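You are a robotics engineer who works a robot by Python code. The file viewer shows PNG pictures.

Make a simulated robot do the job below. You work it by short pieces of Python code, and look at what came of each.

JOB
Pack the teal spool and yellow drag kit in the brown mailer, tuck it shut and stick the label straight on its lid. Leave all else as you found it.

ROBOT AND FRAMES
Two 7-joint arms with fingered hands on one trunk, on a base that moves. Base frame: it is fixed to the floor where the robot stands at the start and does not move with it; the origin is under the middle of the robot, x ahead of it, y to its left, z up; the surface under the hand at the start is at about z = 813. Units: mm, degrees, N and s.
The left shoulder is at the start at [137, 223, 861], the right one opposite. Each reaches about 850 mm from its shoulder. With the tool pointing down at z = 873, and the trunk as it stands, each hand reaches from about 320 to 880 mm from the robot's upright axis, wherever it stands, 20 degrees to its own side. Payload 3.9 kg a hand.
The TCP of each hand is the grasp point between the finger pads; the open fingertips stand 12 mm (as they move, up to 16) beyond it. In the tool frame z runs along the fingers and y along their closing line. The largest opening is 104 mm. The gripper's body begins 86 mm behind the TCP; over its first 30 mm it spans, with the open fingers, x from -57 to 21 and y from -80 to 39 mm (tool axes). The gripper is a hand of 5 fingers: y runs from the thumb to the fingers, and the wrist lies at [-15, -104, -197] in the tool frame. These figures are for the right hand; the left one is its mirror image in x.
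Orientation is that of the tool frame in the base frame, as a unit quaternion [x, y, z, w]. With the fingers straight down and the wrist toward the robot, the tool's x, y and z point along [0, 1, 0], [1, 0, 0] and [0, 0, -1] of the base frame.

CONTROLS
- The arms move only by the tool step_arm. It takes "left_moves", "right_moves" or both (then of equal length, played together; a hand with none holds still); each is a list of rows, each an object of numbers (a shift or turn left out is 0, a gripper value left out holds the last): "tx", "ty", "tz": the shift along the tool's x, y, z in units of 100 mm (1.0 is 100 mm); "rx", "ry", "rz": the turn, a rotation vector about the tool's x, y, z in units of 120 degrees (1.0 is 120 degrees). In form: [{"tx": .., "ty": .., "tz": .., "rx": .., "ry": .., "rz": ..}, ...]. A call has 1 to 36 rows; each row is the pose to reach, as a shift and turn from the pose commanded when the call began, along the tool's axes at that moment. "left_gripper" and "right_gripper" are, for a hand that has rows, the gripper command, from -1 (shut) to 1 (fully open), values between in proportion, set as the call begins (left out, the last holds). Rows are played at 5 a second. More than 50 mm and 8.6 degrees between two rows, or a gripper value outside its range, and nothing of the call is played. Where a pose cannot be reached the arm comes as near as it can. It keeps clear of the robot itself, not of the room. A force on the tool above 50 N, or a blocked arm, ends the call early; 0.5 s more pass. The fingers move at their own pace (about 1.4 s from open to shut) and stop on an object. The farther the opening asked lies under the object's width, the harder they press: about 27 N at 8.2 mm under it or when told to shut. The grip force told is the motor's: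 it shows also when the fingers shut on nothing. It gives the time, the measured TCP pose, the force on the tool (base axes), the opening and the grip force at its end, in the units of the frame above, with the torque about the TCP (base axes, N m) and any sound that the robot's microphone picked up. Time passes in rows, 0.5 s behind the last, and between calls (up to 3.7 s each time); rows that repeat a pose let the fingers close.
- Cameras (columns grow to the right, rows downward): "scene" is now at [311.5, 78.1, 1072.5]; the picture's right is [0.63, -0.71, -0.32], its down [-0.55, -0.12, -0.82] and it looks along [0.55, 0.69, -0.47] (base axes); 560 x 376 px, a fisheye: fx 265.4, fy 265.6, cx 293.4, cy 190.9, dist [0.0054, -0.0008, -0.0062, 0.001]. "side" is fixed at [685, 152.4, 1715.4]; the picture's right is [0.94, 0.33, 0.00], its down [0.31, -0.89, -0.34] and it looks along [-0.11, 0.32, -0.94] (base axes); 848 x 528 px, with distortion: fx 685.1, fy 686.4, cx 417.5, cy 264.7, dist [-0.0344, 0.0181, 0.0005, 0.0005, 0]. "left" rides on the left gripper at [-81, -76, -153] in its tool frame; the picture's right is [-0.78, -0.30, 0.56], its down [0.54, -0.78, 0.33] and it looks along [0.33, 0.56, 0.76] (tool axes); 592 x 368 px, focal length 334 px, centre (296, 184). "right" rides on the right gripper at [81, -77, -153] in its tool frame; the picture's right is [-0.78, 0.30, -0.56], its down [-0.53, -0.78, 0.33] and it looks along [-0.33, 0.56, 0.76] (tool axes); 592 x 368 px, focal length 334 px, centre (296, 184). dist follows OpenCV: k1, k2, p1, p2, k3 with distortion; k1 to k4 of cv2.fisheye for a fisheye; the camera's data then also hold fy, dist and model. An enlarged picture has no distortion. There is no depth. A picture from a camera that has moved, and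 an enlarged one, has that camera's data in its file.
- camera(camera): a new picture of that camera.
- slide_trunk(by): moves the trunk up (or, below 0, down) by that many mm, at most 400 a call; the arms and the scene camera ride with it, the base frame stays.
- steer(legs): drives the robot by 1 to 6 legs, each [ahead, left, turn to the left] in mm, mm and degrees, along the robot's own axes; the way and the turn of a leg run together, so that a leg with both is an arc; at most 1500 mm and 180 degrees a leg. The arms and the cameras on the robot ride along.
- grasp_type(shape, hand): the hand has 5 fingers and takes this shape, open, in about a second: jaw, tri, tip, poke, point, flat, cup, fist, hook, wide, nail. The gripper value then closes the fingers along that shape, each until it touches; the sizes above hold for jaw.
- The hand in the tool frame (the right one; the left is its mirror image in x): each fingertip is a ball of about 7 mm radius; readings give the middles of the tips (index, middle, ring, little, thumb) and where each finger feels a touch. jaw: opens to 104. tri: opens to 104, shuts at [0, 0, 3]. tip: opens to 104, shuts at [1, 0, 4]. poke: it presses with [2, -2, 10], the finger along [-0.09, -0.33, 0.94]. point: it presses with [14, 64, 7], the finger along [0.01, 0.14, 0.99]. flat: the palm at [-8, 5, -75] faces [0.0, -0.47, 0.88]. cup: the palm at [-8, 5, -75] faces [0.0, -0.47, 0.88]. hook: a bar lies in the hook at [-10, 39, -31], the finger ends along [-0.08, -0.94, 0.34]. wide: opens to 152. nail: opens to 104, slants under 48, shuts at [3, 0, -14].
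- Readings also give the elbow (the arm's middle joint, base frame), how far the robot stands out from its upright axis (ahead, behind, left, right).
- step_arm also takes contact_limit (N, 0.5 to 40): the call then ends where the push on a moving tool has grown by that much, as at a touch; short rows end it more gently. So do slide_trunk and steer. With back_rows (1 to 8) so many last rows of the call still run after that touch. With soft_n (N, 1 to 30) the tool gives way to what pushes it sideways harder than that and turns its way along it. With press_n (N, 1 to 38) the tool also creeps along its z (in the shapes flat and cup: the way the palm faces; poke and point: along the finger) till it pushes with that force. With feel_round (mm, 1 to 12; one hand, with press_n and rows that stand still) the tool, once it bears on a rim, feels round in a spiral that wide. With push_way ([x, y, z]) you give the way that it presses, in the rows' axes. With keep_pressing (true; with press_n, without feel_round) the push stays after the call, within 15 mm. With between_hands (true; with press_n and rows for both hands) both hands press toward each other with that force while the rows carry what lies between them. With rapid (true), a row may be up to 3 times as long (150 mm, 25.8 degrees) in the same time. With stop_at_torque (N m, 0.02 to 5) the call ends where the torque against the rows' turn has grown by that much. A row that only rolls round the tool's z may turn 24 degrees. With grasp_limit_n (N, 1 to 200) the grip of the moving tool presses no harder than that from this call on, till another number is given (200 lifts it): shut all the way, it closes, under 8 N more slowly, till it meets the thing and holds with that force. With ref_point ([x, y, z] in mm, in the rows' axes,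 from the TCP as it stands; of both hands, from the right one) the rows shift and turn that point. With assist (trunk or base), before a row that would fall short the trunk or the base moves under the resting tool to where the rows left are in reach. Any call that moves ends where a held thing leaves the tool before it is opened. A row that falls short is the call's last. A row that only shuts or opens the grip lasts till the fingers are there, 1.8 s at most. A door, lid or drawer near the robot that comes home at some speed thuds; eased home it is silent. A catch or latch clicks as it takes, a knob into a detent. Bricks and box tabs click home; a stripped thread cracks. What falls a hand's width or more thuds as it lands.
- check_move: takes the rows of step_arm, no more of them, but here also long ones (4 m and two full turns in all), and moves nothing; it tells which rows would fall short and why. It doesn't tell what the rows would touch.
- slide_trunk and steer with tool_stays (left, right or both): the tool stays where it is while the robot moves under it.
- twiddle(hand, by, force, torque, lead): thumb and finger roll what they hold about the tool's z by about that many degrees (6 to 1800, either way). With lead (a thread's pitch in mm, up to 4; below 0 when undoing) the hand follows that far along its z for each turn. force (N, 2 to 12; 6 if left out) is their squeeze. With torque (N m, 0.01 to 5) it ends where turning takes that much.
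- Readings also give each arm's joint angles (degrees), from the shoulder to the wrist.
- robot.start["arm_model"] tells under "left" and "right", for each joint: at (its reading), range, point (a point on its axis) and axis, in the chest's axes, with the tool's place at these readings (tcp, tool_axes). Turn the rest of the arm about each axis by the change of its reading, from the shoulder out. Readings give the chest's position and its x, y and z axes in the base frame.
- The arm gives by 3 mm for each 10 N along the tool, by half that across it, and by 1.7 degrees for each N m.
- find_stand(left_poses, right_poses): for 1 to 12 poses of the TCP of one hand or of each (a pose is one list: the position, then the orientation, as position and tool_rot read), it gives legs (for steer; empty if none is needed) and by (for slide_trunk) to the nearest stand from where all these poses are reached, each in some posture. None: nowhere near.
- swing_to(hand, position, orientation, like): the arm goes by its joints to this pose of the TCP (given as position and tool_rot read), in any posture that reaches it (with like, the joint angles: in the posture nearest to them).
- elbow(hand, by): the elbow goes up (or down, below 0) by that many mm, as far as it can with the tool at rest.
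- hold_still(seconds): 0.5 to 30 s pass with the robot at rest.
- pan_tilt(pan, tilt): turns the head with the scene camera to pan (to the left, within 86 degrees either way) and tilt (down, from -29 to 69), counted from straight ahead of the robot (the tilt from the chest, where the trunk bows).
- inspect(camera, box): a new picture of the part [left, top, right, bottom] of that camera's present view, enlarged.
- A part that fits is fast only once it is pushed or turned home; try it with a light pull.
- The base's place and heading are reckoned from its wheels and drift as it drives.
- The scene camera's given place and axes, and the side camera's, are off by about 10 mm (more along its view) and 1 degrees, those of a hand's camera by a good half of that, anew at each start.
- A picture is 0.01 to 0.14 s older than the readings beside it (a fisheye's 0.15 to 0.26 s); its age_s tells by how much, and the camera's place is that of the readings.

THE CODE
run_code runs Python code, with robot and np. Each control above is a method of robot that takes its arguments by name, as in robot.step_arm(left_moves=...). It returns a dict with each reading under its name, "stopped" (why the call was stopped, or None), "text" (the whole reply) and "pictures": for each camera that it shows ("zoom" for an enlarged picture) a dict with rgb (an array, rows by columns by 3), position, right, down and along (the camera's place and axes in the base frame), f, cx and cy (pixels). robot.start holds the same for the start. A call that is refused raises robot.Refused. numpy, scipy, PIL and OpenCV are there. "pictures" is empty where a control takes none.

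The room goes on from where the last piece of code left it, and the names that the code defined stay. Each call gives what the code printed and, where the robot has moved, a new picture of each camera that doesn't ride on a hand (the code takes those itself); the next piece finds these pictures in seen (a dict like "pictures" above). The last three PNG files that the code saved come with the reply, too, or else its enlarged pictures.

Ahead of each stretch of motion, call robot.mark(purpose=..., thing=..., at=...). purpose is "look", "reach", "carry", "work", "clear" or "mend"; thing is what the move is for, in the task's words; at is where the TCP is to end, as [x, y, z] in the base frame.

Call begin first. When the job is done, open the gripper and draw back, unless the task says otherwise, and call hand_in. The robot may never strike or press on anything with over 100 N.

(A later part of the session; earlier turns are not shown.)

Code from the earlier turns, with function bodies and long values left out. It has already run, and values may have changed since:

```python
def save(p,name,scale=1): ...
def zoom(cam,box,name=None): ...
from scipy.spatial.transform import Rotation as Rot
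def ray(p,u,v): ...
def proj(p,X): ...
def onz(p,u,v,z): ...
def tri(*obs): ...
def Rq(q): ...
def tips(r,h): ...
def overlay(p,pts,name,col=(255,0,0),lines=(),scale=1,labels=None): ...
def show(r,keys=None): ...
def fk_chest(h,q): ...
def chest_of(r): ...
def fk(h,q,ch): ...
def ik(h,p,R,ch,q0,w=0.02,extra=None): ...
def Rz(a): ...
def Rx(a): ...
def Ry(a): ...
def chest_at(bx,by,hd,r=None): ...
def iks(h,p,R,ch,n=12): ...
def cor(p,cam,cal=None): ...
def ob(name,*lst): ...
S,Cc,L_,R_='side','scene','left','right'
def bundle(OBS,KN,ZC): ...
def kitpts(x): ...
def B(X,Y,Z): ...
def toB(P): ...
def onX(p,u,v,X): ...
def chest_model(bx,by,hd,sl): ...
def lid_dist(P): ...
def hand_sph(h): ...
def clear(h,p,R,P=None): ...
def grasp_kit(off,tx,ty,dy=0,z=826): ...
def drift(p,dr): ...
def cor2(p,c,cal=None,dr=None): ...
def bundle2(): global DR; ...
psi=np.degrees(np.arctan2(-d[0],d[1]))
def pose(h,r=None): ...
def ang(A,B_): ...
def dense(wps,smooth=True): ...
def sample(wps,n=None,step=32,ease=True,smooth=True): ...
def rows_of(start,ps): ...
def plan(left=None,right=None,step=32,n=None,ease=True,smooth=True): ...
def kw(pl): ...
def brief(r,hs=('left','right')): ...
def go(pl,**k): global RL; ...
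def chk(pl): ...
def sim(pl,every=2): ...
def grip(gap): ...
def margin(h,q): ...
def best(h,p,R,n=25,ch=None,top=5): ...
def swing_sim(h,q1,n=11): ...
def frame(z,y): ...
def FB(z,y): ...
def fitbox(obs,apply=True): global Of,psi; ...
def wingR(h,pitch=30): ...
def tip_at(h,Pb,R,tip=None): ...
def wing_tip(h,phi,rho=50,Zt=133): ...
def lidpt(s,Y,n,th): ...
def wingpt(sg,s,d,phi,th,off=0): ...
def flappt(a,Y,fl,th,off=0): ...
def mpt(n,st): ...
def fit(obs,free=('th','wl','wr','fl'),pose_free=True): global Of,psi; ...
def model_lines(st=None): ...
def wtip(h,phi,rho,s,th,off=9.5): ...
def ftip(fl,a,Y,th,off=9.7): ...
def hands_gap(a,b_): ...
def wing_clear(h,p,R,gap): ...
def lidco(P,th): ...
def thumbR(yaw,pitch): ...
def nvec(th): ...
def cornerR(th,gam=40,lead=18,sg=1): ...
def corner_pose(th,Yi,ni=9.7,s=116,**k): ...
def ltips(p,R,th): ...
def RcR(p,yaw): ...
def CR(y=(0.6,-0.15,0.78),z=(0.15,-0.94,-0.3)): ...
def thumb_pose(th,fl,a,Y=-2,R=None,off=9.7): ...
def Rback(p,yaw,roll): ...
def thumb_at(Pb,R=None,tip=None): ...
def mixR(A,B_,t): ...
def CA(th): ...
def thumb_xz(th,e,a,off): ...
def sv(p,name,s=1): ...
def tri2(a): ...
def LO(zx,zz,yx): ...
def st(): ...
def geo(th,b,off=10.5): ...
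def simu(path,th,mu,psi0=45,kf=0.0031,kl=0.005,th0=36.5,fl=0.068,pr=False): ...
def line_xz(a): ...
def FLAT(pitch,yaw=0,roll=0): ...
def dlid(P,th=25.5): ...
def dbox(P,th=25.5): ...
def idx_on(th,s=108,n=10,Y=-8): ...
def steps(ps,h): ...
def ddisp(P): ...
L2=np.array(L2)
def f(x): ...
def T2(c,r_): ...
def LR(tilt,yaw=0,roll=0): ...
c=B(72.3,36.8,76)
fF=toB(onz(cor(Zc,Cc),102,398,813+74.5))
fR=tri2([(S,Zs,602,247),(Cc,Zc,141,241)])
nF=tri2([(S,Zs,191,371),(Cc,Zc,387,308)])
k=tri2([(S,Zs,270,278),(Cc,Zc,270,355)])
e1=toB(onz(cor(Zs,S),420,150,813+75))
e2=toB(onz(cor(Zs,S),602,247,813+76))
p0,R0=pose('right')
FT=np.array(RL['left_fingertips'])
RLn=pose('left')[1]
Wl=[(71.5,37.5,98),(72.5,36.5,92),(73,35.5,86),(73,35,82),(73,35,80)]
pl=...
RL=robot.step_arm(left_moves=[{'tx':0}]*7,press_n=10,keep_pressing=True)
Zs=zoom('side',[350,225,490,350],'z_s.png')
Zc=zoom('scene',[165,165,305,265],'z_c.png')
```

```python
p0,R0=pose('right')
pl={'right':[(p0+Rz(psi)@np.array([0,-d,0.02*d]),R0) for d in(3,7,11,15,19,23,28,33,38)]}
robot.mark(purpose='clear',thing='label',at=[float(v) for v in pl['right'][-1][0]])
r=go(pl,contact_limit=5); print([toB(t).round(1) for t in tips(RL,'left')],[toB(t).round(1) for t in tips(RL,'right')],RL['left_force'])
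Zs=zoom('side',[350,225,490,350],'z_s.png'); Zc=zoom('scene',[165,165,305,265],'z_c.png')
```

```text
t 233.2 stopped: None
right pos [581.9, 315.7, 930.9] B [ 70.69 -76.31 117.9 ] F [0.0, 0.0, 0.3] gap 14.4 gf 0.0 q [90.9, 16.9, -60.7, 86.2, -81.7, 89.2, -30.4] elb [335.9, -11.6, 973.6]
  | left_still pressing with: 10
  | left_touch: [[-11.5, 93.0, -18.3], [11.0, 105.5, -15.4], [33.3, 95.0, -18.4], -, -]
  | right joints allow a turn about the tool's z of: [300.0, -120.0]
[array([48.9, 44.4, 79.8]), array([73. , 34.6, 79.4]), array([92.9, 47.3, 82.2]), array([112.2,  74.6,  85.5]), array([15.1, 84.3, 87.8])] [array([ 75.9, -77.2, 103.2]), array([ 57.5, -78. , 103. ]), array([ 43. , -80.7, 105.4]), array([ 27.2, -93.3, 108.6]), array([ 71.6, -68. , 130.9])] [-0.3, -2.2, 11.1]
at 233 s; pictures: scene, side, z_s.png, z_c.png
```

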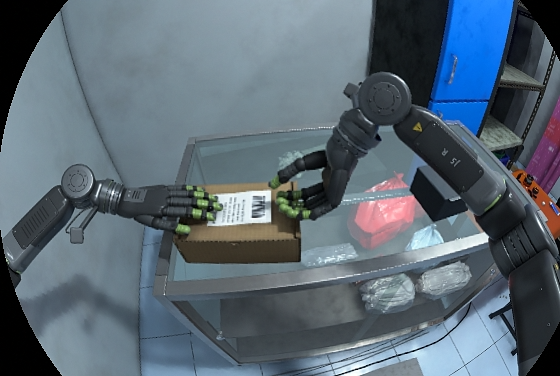

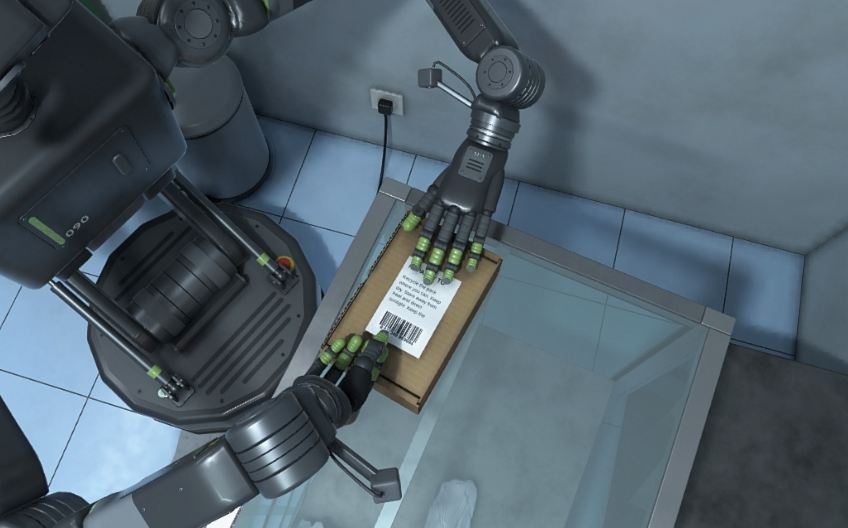

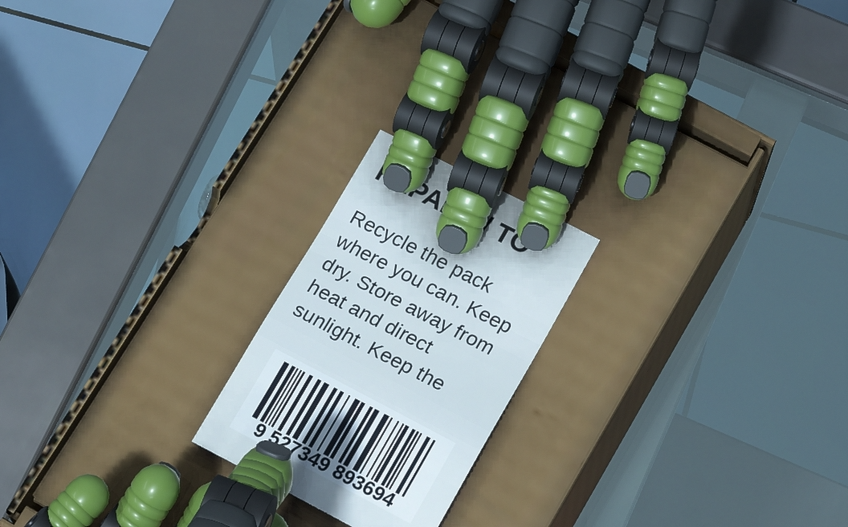

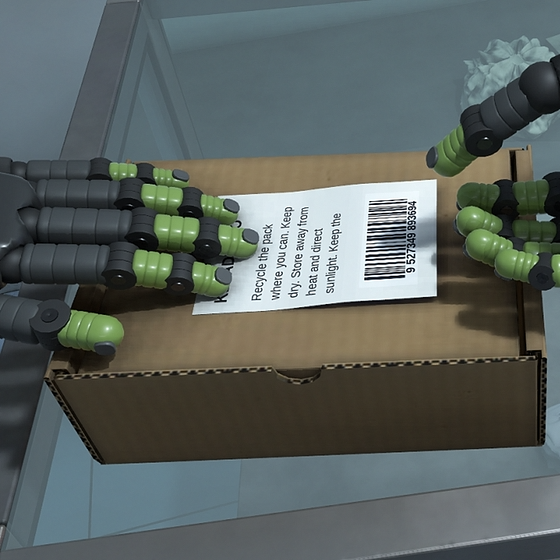

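```python
p0,R0=pose('right')
pl=plan(right=[(B(71,-100,112),R0),(B(71.5,-117,99),R0),(B(72,-119,84),R0),(B(72,-115.5,77),R0)],n=7)
for p,R in pl['right']: print(toB(p+R@np.array([6.2,13.8,4.1])).round(1),end=';')
robot.mark(purpose='reach',thing='brown mailer',at=[float(v) for v in pl['right'][-1][0]])
r=go(pl); print([toB(t).round(1) for t in tips(RL,'right')])
pL_,RL_=pose('left')
pl={'left':[(pL_+Rz(psi)@np.array([0.06*d,-d,0]),RL_) for d in(2,6,11,16,20)]}
robot.mark(purpose='work',thing='label',at=[float(v) for v in pl['left'][-1][0]])
r=go(pl,press_n=10,keep_pressing=True); print([toB(t).round(1) for t in tips(RL,'left')],[toB(t).round(1) for t in tips(RL,'right')],RL['right_force'])
Zs=zoom('side',[330,215,510,400],'z_s.png'); Zc=zoom('scene',[165,165,325,275],'z_c.png')
```

```text
[ 76.  -82.7 102.6];[ 76.1 -93.1 100.1];[  76.3 -105.3   95.3];[  76.6 -116.6   86.9];[  77.1 -119.6   74.8];[  77.3 -119.    66.1];[  77.2 -116.4   62.3];t 235.1 stopped: None
right pos [574.7, 275.5, 889.4] B [  70.92 -117.15   76.4 ] F [-0.8, -3.2, 0.6] gap 14.5 gf 0.1 q [86.0, 22.6, -61.1, 88.5, -82.7, 87.8, -35.6] elb [311.2, -34.3, 951.6]
  | left_still pressing with: 10
  | left_touch: [-, [11.0, 104.8, -16.3], [32.4, 95.5, -19.9], -, -]
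  | right_touch: [-, [-8.7, 11.1, 11.9], -, -, -]
  | right joints allow a turn about the tool's z of: [300.0, -110.0]
[array([  76.1, -118. ,   61.6]), array([  58.9, -118.7,   62.6]), array([  43.2, -121.6,   63.9]), array([  27.4, -134.2,   67.2]), array([  71.8, -108.8,   89.4])]
t 236.7 stopped: None
left pos [597.7, 501.7, 834.5] B [ 52.4  109.46  21.5 ] F [-0.6, 5.9, 11.9] gap 95.9 gf 0.0 q [52.8, 78.0, -42.6, 107.0, 130.4, -56.0, -63.3] elb [391.8, 866.5, 975.0]
  | left_still pressing with: 10
  | left_touch: [-, [10.3, 103.1, -15.2], [33.1, 95.1, -19.1], -, -]
  | right_touch: [-, [-8.6, 11.9, 11.9], -, -, -]
  | left joints allow a turn about the tool's z of: [150.0, -190.0]
[array([50.4, 28. , 79.8]), array([74.2, 21.8, 78.1]), array([95.6, 32.8, 79.5]), array([113.8,  60.2,  83.5]), array([16.6, 69.3, 85.2])] [array([  75.3, -117.7,   62. ]), array([  59.4, -118.4,   62.4]), array([  42.4, -121.3,   64.3]), array([  26.6, -133.9,   67.6]), array([  71. , -108.4,   89.8])] [-2.3, -4.4, 1.0]
at 237 s; pictures: scene, side, z_s.png, z_c.png
```

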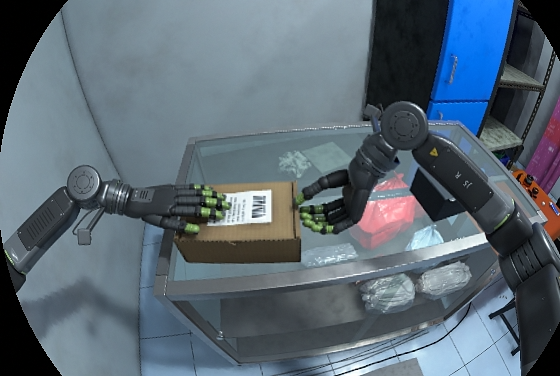

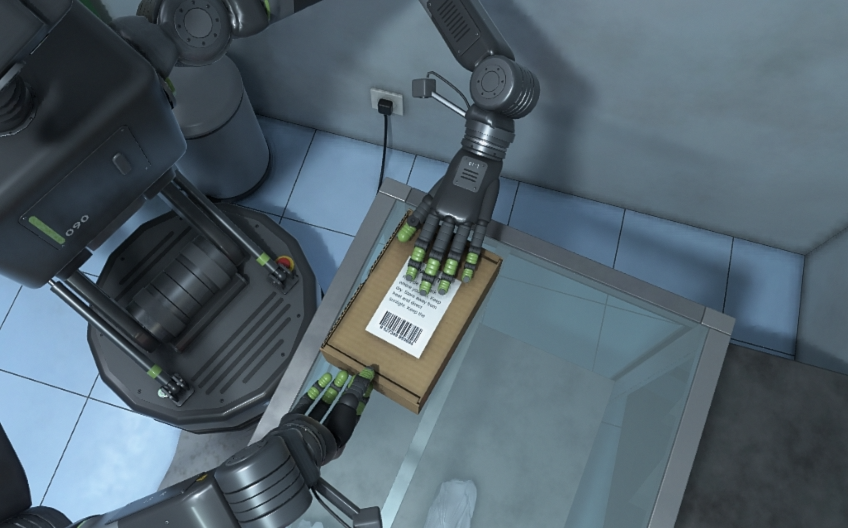

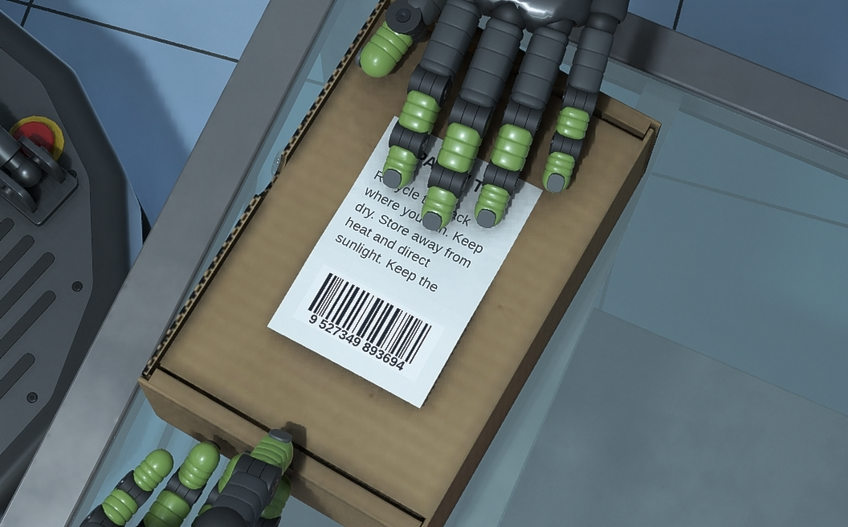

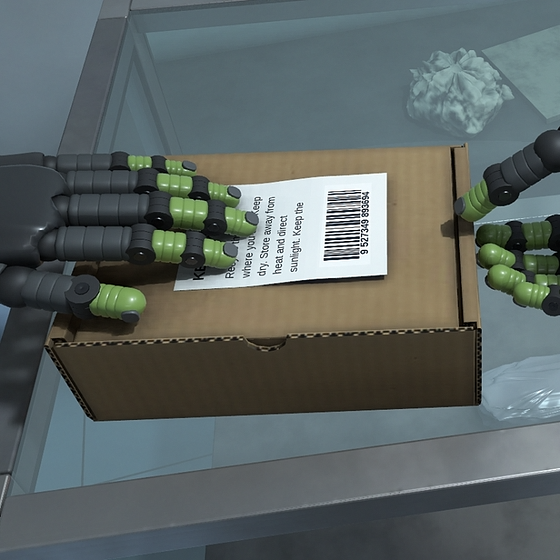

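```python
pL_,RL_=pose('left'); FT=np.array(RL['left_fingertips']); m=tips(RL,'left')[1]
pl={'left':[]}
for d in(3,8,15,23,31,39,47,55,63,70,76,81,84,85):
    dR=Rz(psi)@Ry(-2.5*min(1,d/15))@Rz(-psi)
    pl['left'].append((m+dR@(pL_-m)+Rz(psi)@np.array([0,-d,0]),dR@RL_))
sim(pl,6)
robot.mark(purpose='work',thing='label',at=[float(v) for v in pl['left'][-1][0]])
r=go(pl,press_n=11); print([toB(t).round(1) for t in tips(RL,'left')],RL['right_force'])
Zs=zoom('side',[330,215,510,400],'z_s.png'); Zc=zoom('scene',[165,165,325,275],'z_c.png')
PR=robot.camera(camera='right')['pictures']['right']; sv(PR,'a_right.png',1.5)
```

```text
left 0 [597.64 498.66 834.31] q [ 53.  78. -43. 107. 130. -56. -64.] e 0.0 elb [388. 866. 972.] (31, 8, 108)
left 6 [591.6  455.03 833.6 ] q [ 56.  73. -45. 110. 122. -52. -56.] e 0.0 elb [405. 851. 956.] (30, 8, 80)
left 12 [584.87 418.65 833.6 ] q [ 59.  68. -48. 112. 115. -50. -48.] e 0.0 elb [424. 833. 943.] (30, 8, 63)
left 13 [584.69 417.66 833.6 ] q [ 59.  68. -48. 112. 114. -50. -48.] e 0.0 elb [424. 832. 942.] (30, 8, 62)
t 240.0 stopped: None
left pos [584.8, 416.7, 830.9] B [55.17 23.53 17.9 ] F [2.0, 7.5, 14.5] gap 95.9 gf 0.0 q [57.0, 67.4, -45.7, 113.1, 113.9, -49.2, -47.8] elb [423.7, 835.2, 937.8]
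  | left_touch: [[-12.0, 94.5, -21.0], [11.1, 103.9, -16.0], [33.7, 95.8, -20.0], -, -]
  | right_touch: [-, [-9.3, 12.2, 11.6], -, -, -]
  | left joints allow a turn about the tool's z of: [160.0, -170.0]
[array([ 52.2, -56.4,  77. ]), array([ 76.1, -64.6,  77.3]), array([ 95.8, -52.3,  81.5]), array([114.1, -24.6,  83.1]), array([ 16.9, -15.8,  80.7])] [-0.8, -4.6, 0.8]
at 240 s; pictures: scene, side, z_s.png, z_c.png, a_right.png
```

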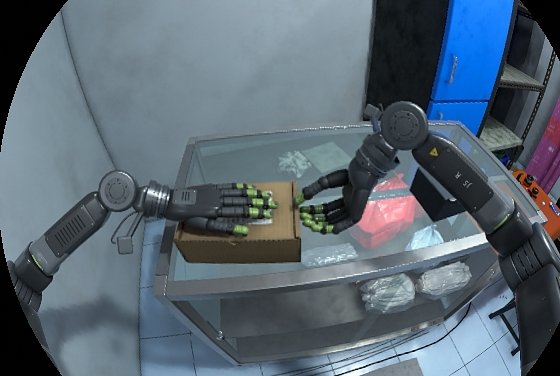

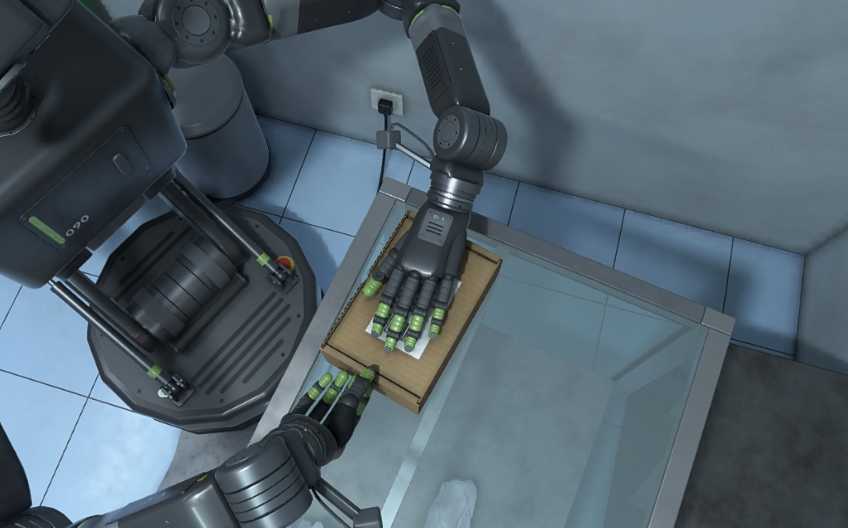

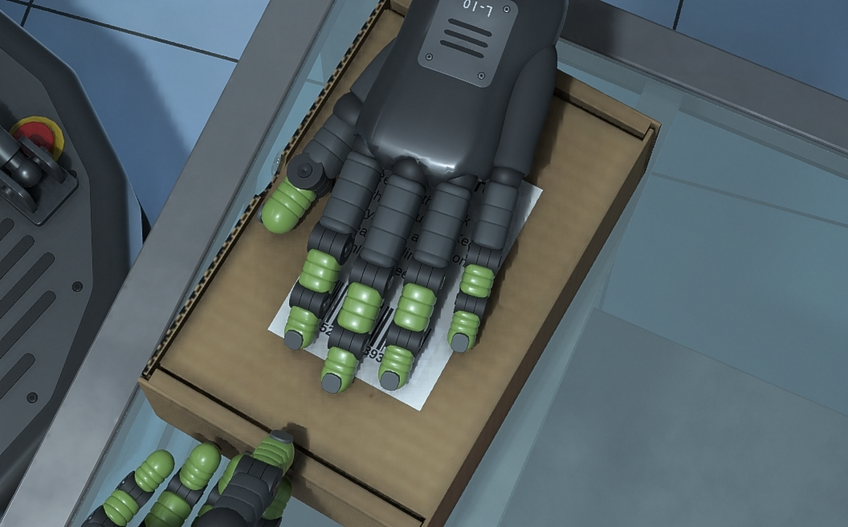

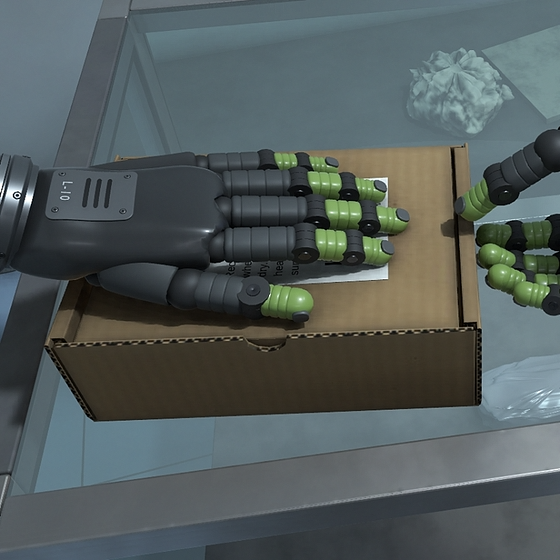

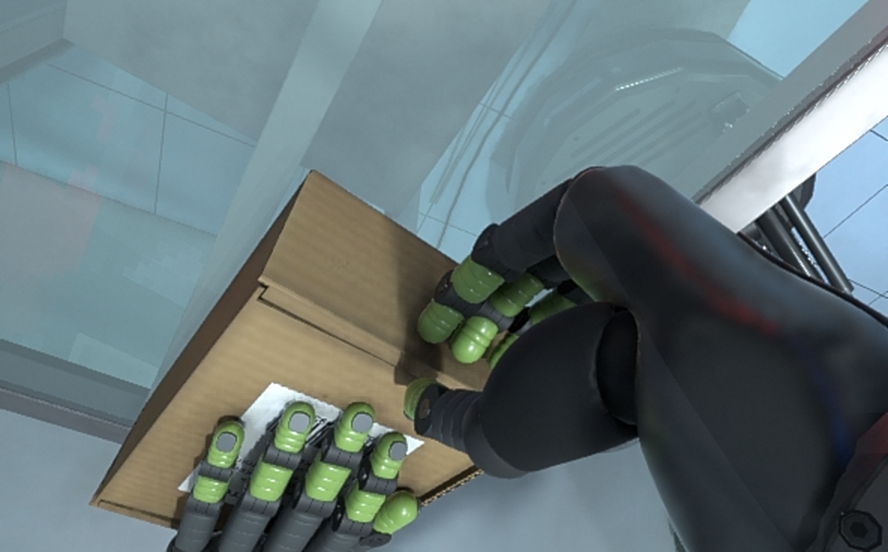

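```python
pL_,RL_=pose('left'); FT=np.array(RL['left_fingertips'])
F4=FLAT(14,15,0)
pl=plan(left=[(pL_+np.array([0,0,22]),RL_),tip_at('left',(73,0,128),mixR(RL_,F4,0.5),FT[1]),tip_at('left',(68,85,145),F4,FT[1])],n=9)
print([toB(p+R@FT[1]).round() for p,R in pl['left']]); sim(pl,4)
robot.mark(purpose='clear',thing='label',at=[float(v) for v in pl['left'][-1][0]])
r=go(pl)
Zs=zoom('side',[320,200,520,420],'z_s.png'); Zc=zoom('scene',[195,175,290,240],'z_c.png')
Zr=zoom('right',[90,230,310,368],'z_r.png')
```

```text
[array([ 76., -65.,  89.]), array([ 77., -63., 105.]), array([ 76., -44., 116.]), array([ 74., -15., 124.]), array([ 72.,  11., 131.]), array([ 71.,  35., 137.]), array([ 69.,  59., 142.]), array([ 68.,  76., 144.]), array([ 68.,  85., 145.])]
left 0 [584.8  416.7  842.59] q [ 58.  67. -45. 112. 115. -51. -47.] e 0.0 elb [424. 832. 940.] (29, 8, 63)
left 4 [586.56 495.38 892.73] q [ 61.  80. -41. 113. 124. -59. -46.] e 0.0 elb [388. 870. 990.] (39, 8, 121)
left 8 [589.49 571.68 913.36] q [ 61.  90. -39. 109. 132. -65. -53.] e 0.0 elb [ 347.  892. 1030.] (48, 8, 184)
t 242.3 stopped: None
left pos [587.7, 565.8, 913.3] B [ 30.91 170.67 100.3 ] F [-0.8, 0.6, -0.1] gap 0.0 gf 0.1 q [62.3, 87.8, -37.5, 110.3, 126.6, -68.2, -46.5] elb [361.1, 886.9, 1020.3]
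  | left joints allow a turn about the tool's z of: [150.0, -190.0]
at 242 s; pictures: scene, side, z_s.png, z_c.png, z_r.png
```

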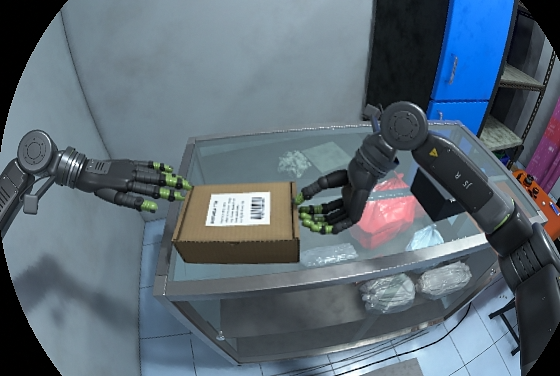

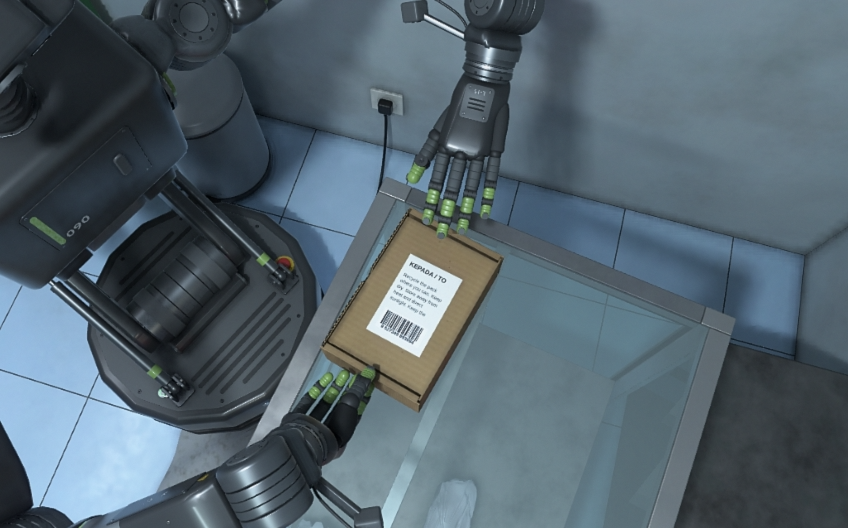

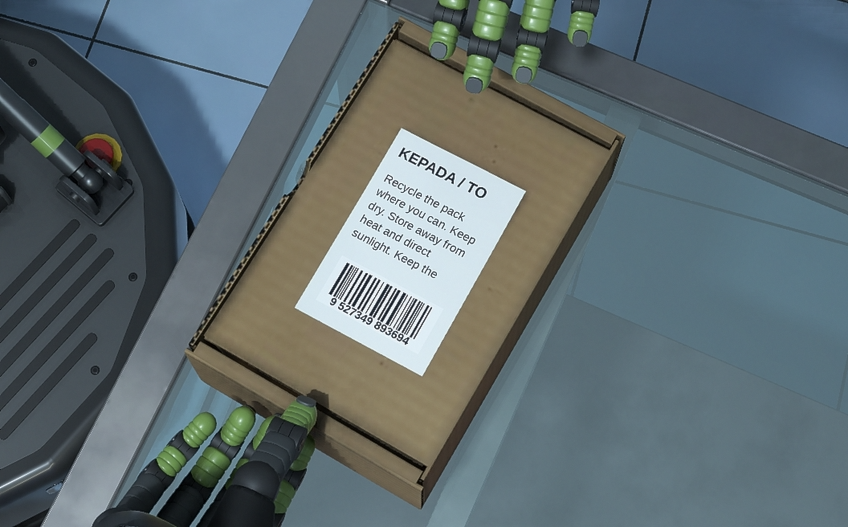

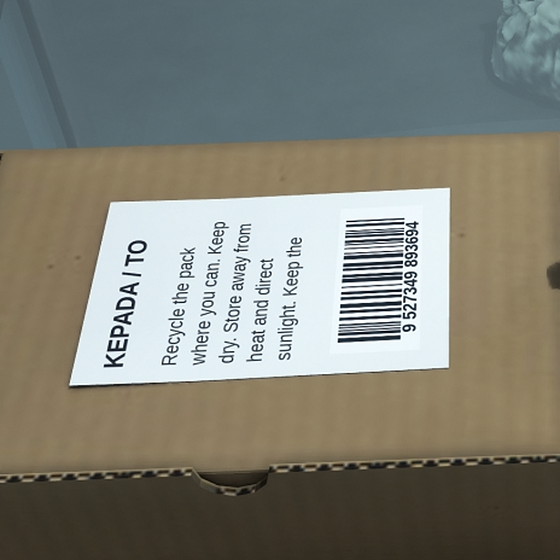

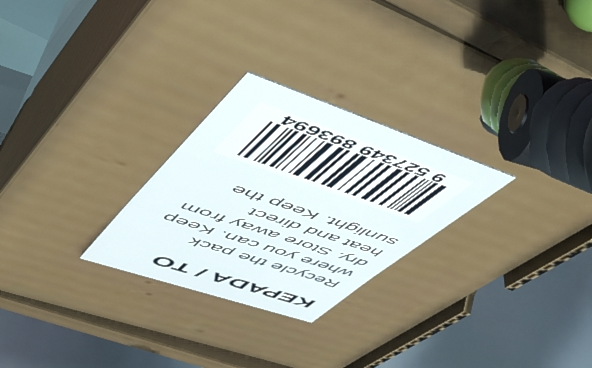

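```python
def ang(a,b): d=b-a; return np.degrees(np.arctan2(d[1],d[0]))
lc=[tri((cor(Zs,S),*s_),(cor(Zc,Cc),*c_))[0] for s_,c_ in zip([(401,128),(527,192),(422,376),(295,307)],[(68,386),(110,202),(450,187),(449,367)])]
print(np.round([toB(x) for x in lc],1))
bc=[onz(cor(Zs,S),u,v,813+75.5) for u,v in[(402,18),(625,137),(422,489),(185,352)]]; print(np.round([toB(x) for x in bc],1))
print('label edges',[round((ang(lc[i],lc[(i+1)%4])+45)%90-45,2) for i in range(4)],'box edges',[round((ang(bc[i],bc[(i+1)%4])+45)%90-45,2) for i in range(4)])
Za=zoom('scene',[200,208,240,236],'z_a.png')
Zb=zoom('left',[190,10,400,190],'z_b.png')
Zc5=zoom('scene',[165,175,310,272],'z_c5.png')
```

```text
[[ 33.7  55.7  74.6]
 [110.4  57.2  76.4]
 [111.7 -56.8  76.5]
 [ 36.1 -58.   73.9]]
[[   1.7  111.2   75.5]
 [ 141.   110.6   75.5]
 [ 140.1 -106.9   75.5]
 [  -0.2 -107.4   75.5]]
label edges [np.float64(-9.32), np.float64(-9.8), np.float64(-9.59), np.float64(-9.28)] box edges [np.float64(-10.72), np.float64(-10.72), np.float64(-10.27), np.float64(-10.96)]
at 242 s; pictures: z_a.png, z_b.png, z_c5.png
```

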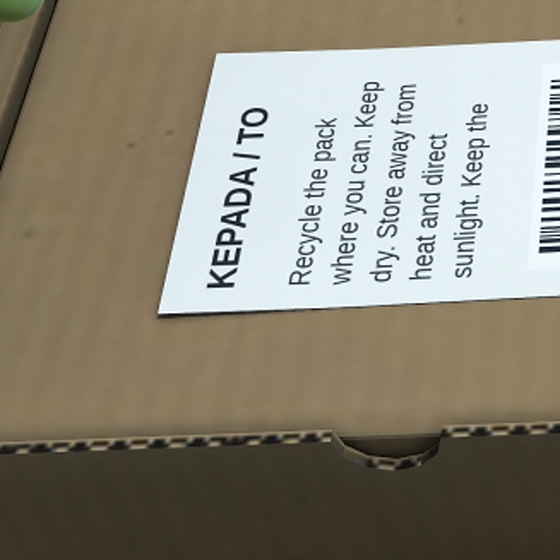

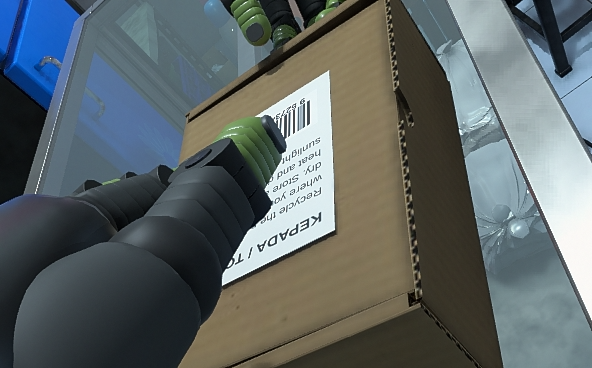

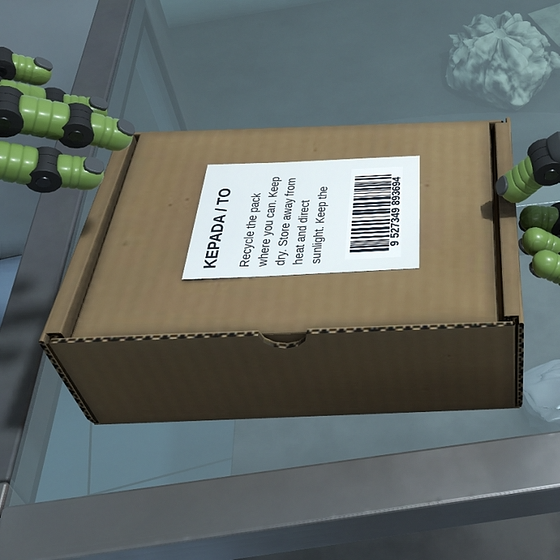

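```python
FT=np.array(RL['left_fingertips']); F5=FLAT(10,2,-2.5); RLn=pose('left')[1]
pl=plan(left=[tip_at('left',(71,56,108),mixR(RLn,F5,0.8),FT[1]),tip_at('left',(72.5,43,88),F5,FT[1]),tip_at('left',(72.5,42,81),F5,FT[1])],n=7)
p,R=pl['left'][-1]; print([toB(p+R@t).round(1) for t in FT],steps(pl['left'],'left')); sim(pl,6)
robot.mark(purpose='work',thing='label',at=[float(v) for v in p])
r=go(pl)
RL=robot.step_arm(left_moves=[{'tx':0}]*8,press_n=12); brief(RL,['left']); print([toB(t).round(1) for t in tips(RL,'left')])
Zs=zoom('side',[320,200,520,420],'z_s.png'); Za=zoom('scene',[190,185,260,240],'z_a.png')
```

```text
Traceback (most recent call last):
  File "code140", line 2, in <module>
    pl=plan(left=[tip_at('left',(71,56,108),mixR(RLn,F5,0.8),FT[1]),tip_at('left',(72.5,43,88),F5,FT[1]),tip_at('left',(72.5,42,81),F5,FT[1])],n=7)
  File "code20", line 31, in plan
    return {h:sample(w,n=n,ease=ease,smooth=smooth) for h,w in W.items()}
              ~~~~~~^^^^^^^^^^^^^^^^^^^^^^^^^^^^^^^
  File "code20", line 15, in sample
    Lg,fp,sl=dense(wps,smooth)
             ~~~~~^^^^^^^^^^^^
  File "code20", line 9, in dense
    d=[max(np.linalg.norm(P[i+1]-P[i]),ang(Rs[i],Rs[i+1])*5.0,1e-3) for i in range(len(P)-1)]
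       ~~~^^^^^^^^^^^^^^^^^^^^^^^^^^^^^^^^^^^^^^^^^^^^^^^^^^^^^^^^^
ValueError: The truth value of an array with more than one element is ambiguous. Use a.any() or a.all()
at 242 s; pictures: none, as the robot has not moved
```

```python
def ang(A,B_): return float(np.degrees(Rot.from_matrix(A.T@B_).magnitude()))
FT=np.array(RL['left_fingertips']); F5=FLAT(10,2,-2.5); RLn=pose('left')[1]
pl=plan(left=[tip_at('left',(71,56,108),mixR(RLn,F5,0.8),FT[1]),tip_at('left',(72.5,43,88),F5,FT[1]),tip_at('left',(72.5,42,81),F5,FT[1])],n=7)
p,R=pl['left'][-1]; print([toB(p+R@t).round(1) for t in FT],steps(pl['left'],'left')); sim(pl,6)
print([toB(p_+R_k@FT[1]).round() for p_,R_k in pl['left']])
assert min(toB(p_+R_k@t)[2] for p_,R_k in pl['left'] for t in FT)>79
robot.mark(purpose='work',thing='label',at=[float(v) for v in p])
r=go(pl)
RL=robot.step_arm(left_moves=[{'tx':0}]*8,press_n=12); brief(RL,['left']); print([toB(t).round(1) for t in tips(RL,'left')])
Zs=zoom('side',[320,200,520,420],'z_s.png'); Za=zoom('scene',[190,185,260,240],'z_a.png')
```

```text
[array([51.2, 53.7, 78.8]), array([72.5, 42. , 81. ]), array([94. , 55.2, 79.1]), array([115.6,  77.8,  89.7]), array([19.8, 96.5, 89.8])] (np.float64(18.205616017607866), np.float64(3.618908434159907))
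left 0 [590.98 563.61 908.95] q [ 62.  86. -38. 108. 127. -69. -49.] e 0.0 elb [ 363.  885. 1016.] (45, 8, 170)
left 6 [611.33 526.92 842.64] q [ 56.  76. -41. 100. 129. -68. -68.] e 0.0 elb [398. 860. 969.] (25, 6, 113)
[array([ 68.,  74., 135.]), array([ 70.,  70., 129.]), array([ 71.,  64., 119.]), array([ 71.,  57., 109.]), array([73., 47., 97.]), array([73., 43., 87.]), array([72., 42., 81.])]
Traceback (most recent call last):
  File "code141", line 6, in <module>
    assert min(toB(p_+R_k@t)[2] for p_,R_k in pl['left'] for t in FT)>79
           ^^^^^^^^^^^^^^^^^^^^^^^^^^^^^^^^^^^^^^^^^^^^^^^^^^^^^^^^^^^^^
AssertionError
at 242 s; pictures: none, as the robot has not moved
```

```python
pl=plan(left=[tip_at('left',(71,56,108),mixR(RLn,F5,0.8),FT[1]),tip_at('left',(72.5,42,90),F5,FT[1]),tip_at('left',(72.5,41,83),F5,FT[1])],n=6)
p,R=pl['left'][-1]; print([toB(p+R@t).round(1) for t in FT],steps(pl['left'],'left'))
robot.mark(purpose='work',thing='label',at=[float(v) for v in p])
r=go(pl)
RL=robot.step_arm(left_moves=[{'tx':0}]*9,press_n=12); brief(RL,['left']); print([toB(t).round(1) for t in tips(RL,'left')])
Zs=zoom('side',[320,200,520,420],'z_s.png'); Za=zoom('scene',[190,185,260,240],'z_a.png')
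```

```text
[array([51.2, 52.7, 80.8]), array([72.5, 41. , 83. ]), array([94. , 54.2, 81.1]), array([115.6,  76.8,  91.7]), array([19.8, 95.5, 91.8])] (np.float64(21.08808699127535), np.float64(4.428680802546453))
t 244.0 stopped: None
left pos [612.6, 526.8, 844.7] B [ 62.49 136.85  31.7 ] F [0.3, -0.2, 1.5] gap 0.0 gf 0.1 q [59.2, 77.2, -44.2, 101.3, 130.6, -66.7, -67.9] elb [397.7, 866.4, 976.8]
  | left_touch: [[-10.9, 91.8, -16.0], -, [31.6, 93.4, -14.9], -, -]
  | left joints allow a turn about the tool's z of: [130.0, -200.0]
t 246.4 stopped: None
left pos [613.6, 527.1, 833.7] B [ 63.42 137.33  20.7 ] F [-1.7, -1.7, 12.5] gap 0.0 gf 0.0 q [56.7, 77.2, -44.0, 100.0, 132.8, -65.5, -72.0] elb [397.4, 862.0, 972.6]
  | left_mean force: [-0.61, -0.15, 7.05]
  | left_touch: [[-11.4, 97.1, -20.4], [11.5, 106.0, -17.3], [32.7, 97.3, -19.4], -, [-40.6, 48.7, -43.7]]
  | right_mean force: [-0.08, -0.17, 0.01]
  | left joints allow a turn about the tool's z of: [130.0, -50.0]
[array([51.9, 53.6, 77.8]), array([73.9, 43.9, 78.4]), array([97.2, 54. , 79.8]), array([117.1,  80.3,  83.1]), array([21.5, 98.4, 82.5])]
at 246 s; pictures: scene, side, z_s.png, z_a.png
```

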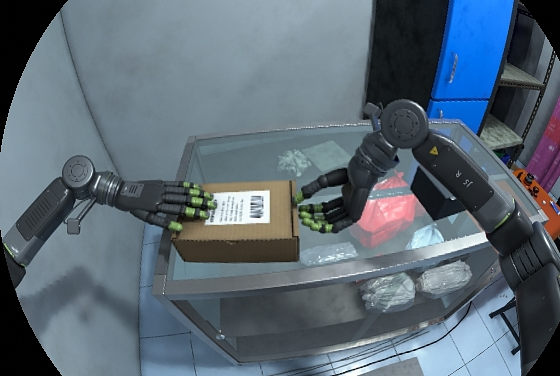

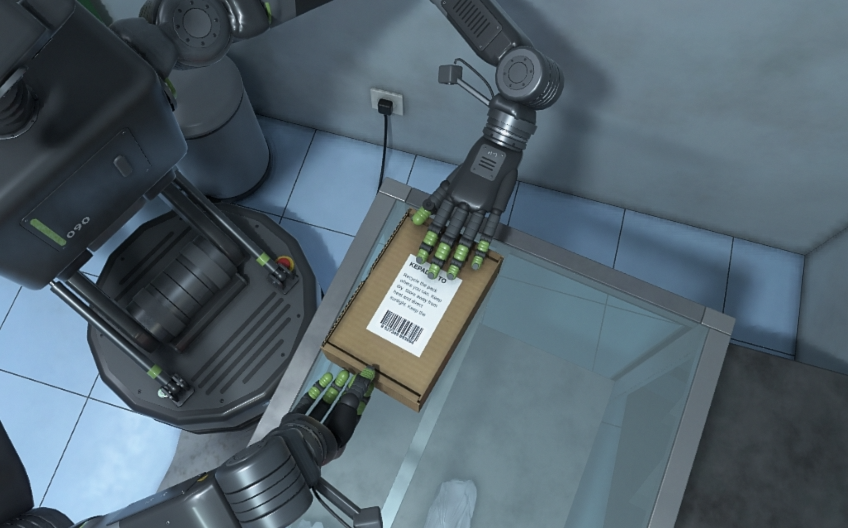

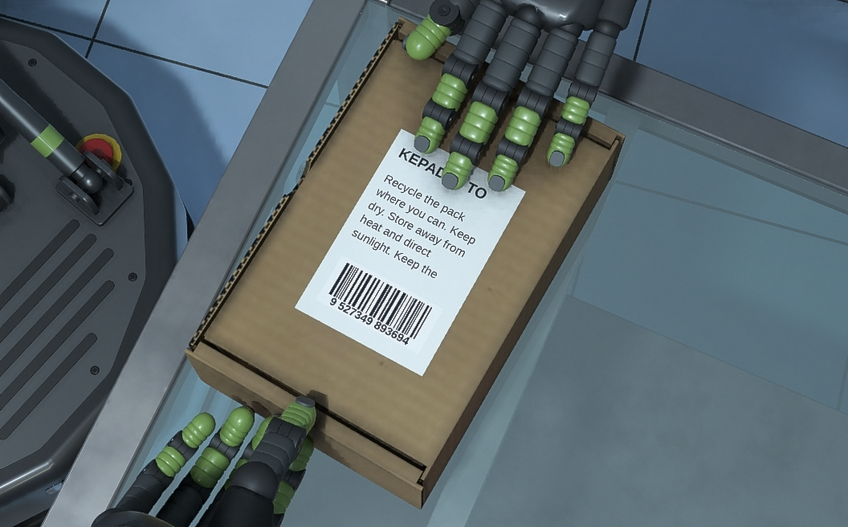

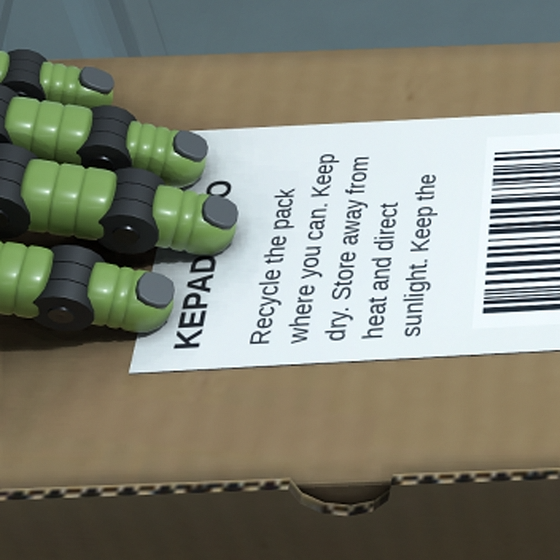

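```python
pL_,RL_=pose('left'); pR_,RR_=pose('right'); FT=np.array(RL['left_fingertips'])
F6=FLAT(14,18,0)
pl=plan(left=[(pL_+np.array([0,0,26]),RL_),tip_at('left',(66,90,150),mixR(RL_,F6,0.6),FT[1]),tip_at('left',(50,150,180),F6,FT[1])],
        right=[(pR_+Rz(psi)@np.array([0,-24,8]),RR_),(B(62,-185,120),RR_),(B(50,-220,160),RR_)],n=10)
print(steps(pl['left'],'left'),steps(pl['right'],'right')); sim(pl,9)
c=robot.check_move(**kw(pl)); print(c['text'])
assert 'every row is in reach' in c['text']
robot.mark(purpose='clear',thing='brown mailer',at=[float(v) for v in pl['right'][-1][0]])
r=go(pl,right_gripper=1)
Zs=zoom('side',[320,200,520,420],'z_s.png'); Za=zoom('scene',[195,180,285,245],'z_a.png'); Zc5=zoom('scene',[165,175,310,272],'z_c5.png')
```

```text
(np.float64(24.00090589235315), np.float64(3.000040459125162)) (np.float64(17.20756112741746), np.float64(7.0503850542547346e-15))
left 0 [613.6  527.1  842.71] q [ 58.  77. -44. 100. 133. -66. -71.] e 0.0 elb [397. 862. 973.] (24, 8, 118)
left 9 [579.52 638.96 945.71] q [ 63. 102. -43. 105. 143. -69. -61.] e 0.0 elb [ 298.  906. 1070.] (90, 8, 260)
right 0 [574.44 269.5  891.68] q [ 86.  23. -61.  88. -82.  88. -36.] e 0.0 elb [311. -37. 950.] (39, 10, 104)
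right 9 [535.43 178.17 973.  ] q [ 92.  34. -54.  90. -72.  99. -39.] e 0.0 elb [271. -85. 988.] (112, 11, 228)
every row is in reach
left fingertips at the last pose, as now bent (base frame): [[579.0, 546.0, 989.0], [604.0, 539.0, 987.0], [624.0, 551.0, 988.0], [643.0, 578.0, 994.0], [546.0, 586.0, 1000.0]]
right fingertips at the last pose, as now bent (base frame): [[541.0, 176.0, 958.0], [524.0, 179.0, 959.0], [507.0, 178.0, 960.0], [490.0, 169.0, 964.0], [538.0, 186.0, 986.0]]
t 248.9 stopped: None
left pos [578.5, 637.0, 943.1] B [  8.92 239.01 130.1 ] F [-0.1, -0.4, 0.3] gap 0.0 gf 0.1 q [62.5, 102.0, -40.5, 106.1, 141.4, -69.7, -59.0] elb [301.6, 906.0, 1071.1]
right pos [536.1, 178.5, 973.9] B [  50.6  -219.55  160.9 ] F [0.2, 0.5, 0.8] gap 96.3 gf 0.0 q [92.3, 34.6, -53.4, 90.4, -71.9, 99.3, -38.5] elb [271.9, -85.6, 988.6]
  | left joints allow a turn about the tool's z of: [60.0, -80.0]
  | right joints allow a turn about the tool's z of: [280.0, -130.0]
at 250 s; pictures: scene, side, z_s.png, z_a.png, z_c5.png
```

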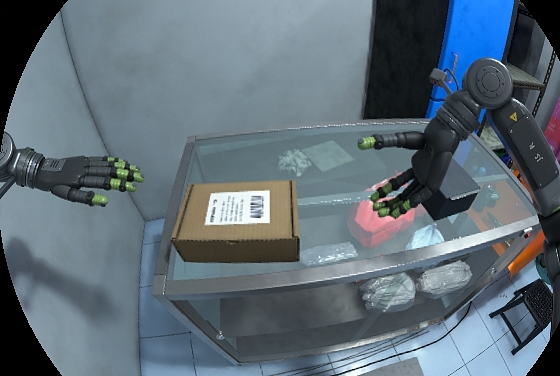

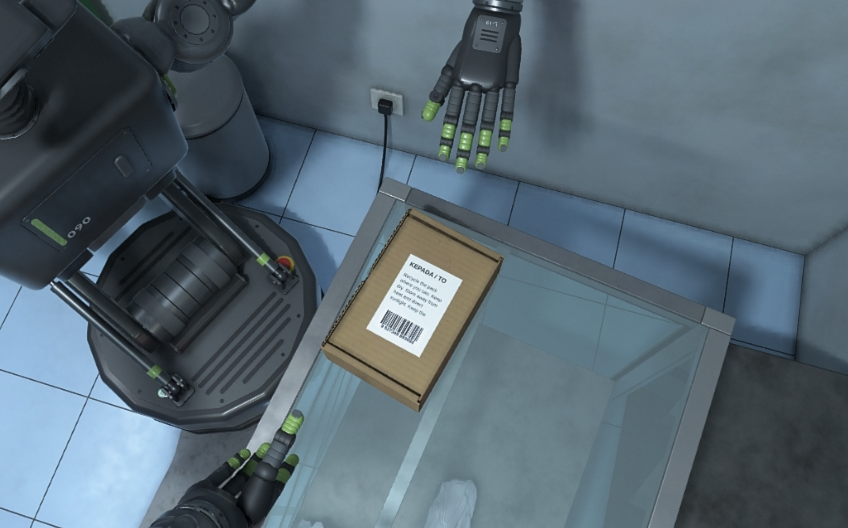

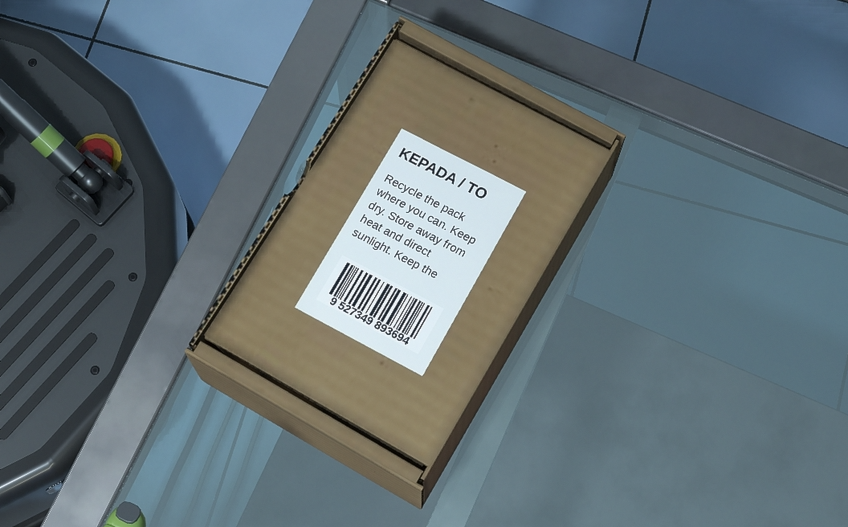

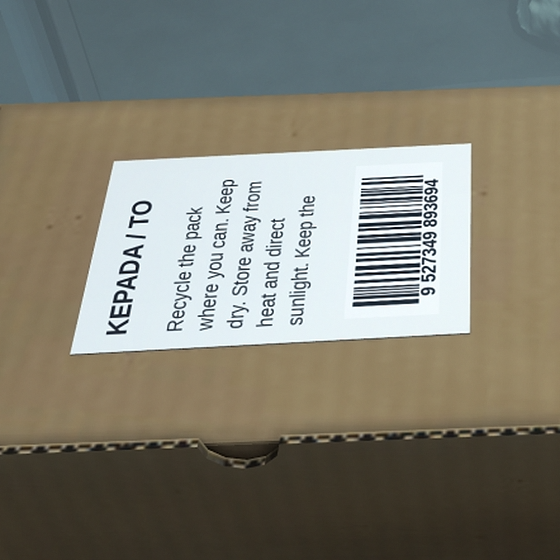

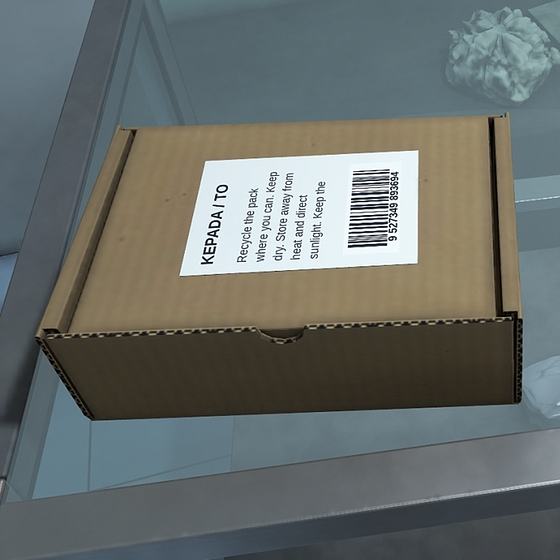

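```python
Z0=zoom('side',[320,200,520,420])
RL=robot.hold_still(seconds=2); brief(RL)
Z1=zoom('side',[320,200,520,420])
import cv2
g=lambda p: cv2.cvtColor(np.asarray(p['rgb'],np.uint8),cv2.COLOR_RGB2GRAY).astype(np.float32)[110:400,270:550]
print('label shift px',cv2.phaseCorrelate(g(Z0),g(Z1)))
Zd=zoom('scene',[400,140,520,250]); overlay(cor(Zd,Cc),list(L2)+[np.array([519.5,-120.5,888.6])],'z_d.png',scale=1.3)
```

```text
t 254.2 stopped: None
left pos [578.6, 636.8, 942.7] B [  9.05 238.84 129.7 ] F [0.3, -0.6, 0.2] gap 0.0 gf 0.0 q [62.4, 101.9, -40.5, 106.1, 141.3, -69.7, -58.9] elb [301.6, 906.0, 1071.1]
right pos [535.8, 178.8, 973.9] B [  50.25 -219.31  160.9 ] F [-0.3, -0.2, 1.1] gap 96.3 gf 0.1 q [92.3, 34.7, -53.4, 90.5, -71.9, 99.3, -38.5] elb [271.9, -85.6, 988.6]
  | left_mean force: [-0.11, 0.17, -0.14]
  | right_mean force: [-0.03, 0.01, -0.02]
label shift px ((0.0008122762191646871, -0.0005792616405813078), 0.9923977829791881)
at 255 s; pictures: scene, side, z_d.png
```

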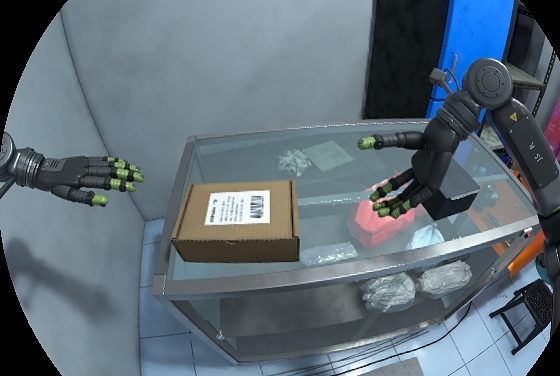

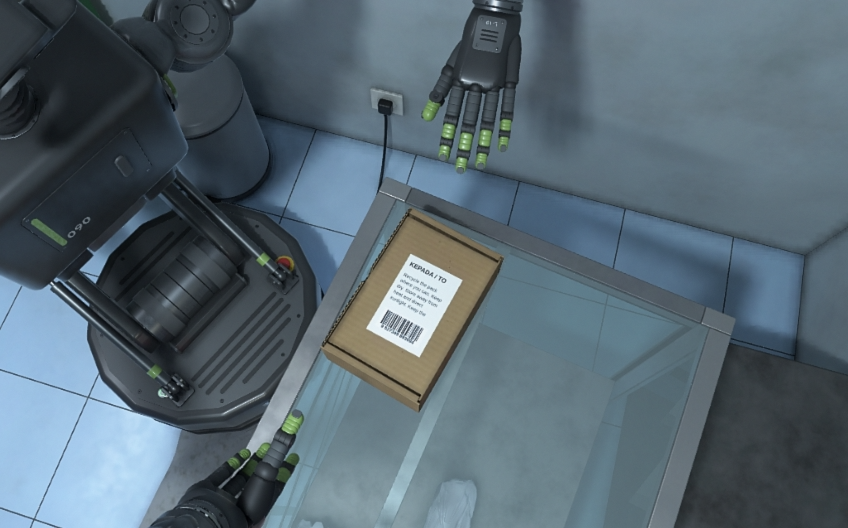

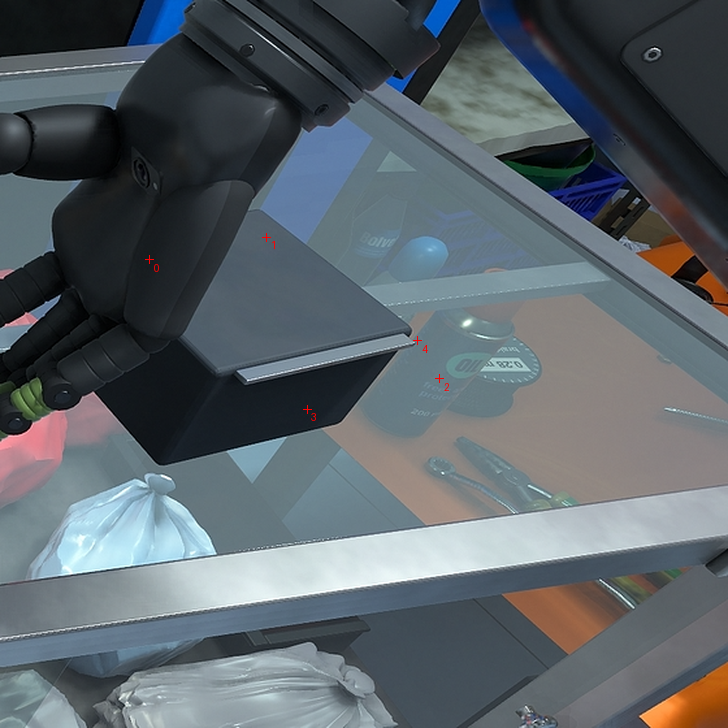

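Request:
hand_in()

```text
Handed in.
```

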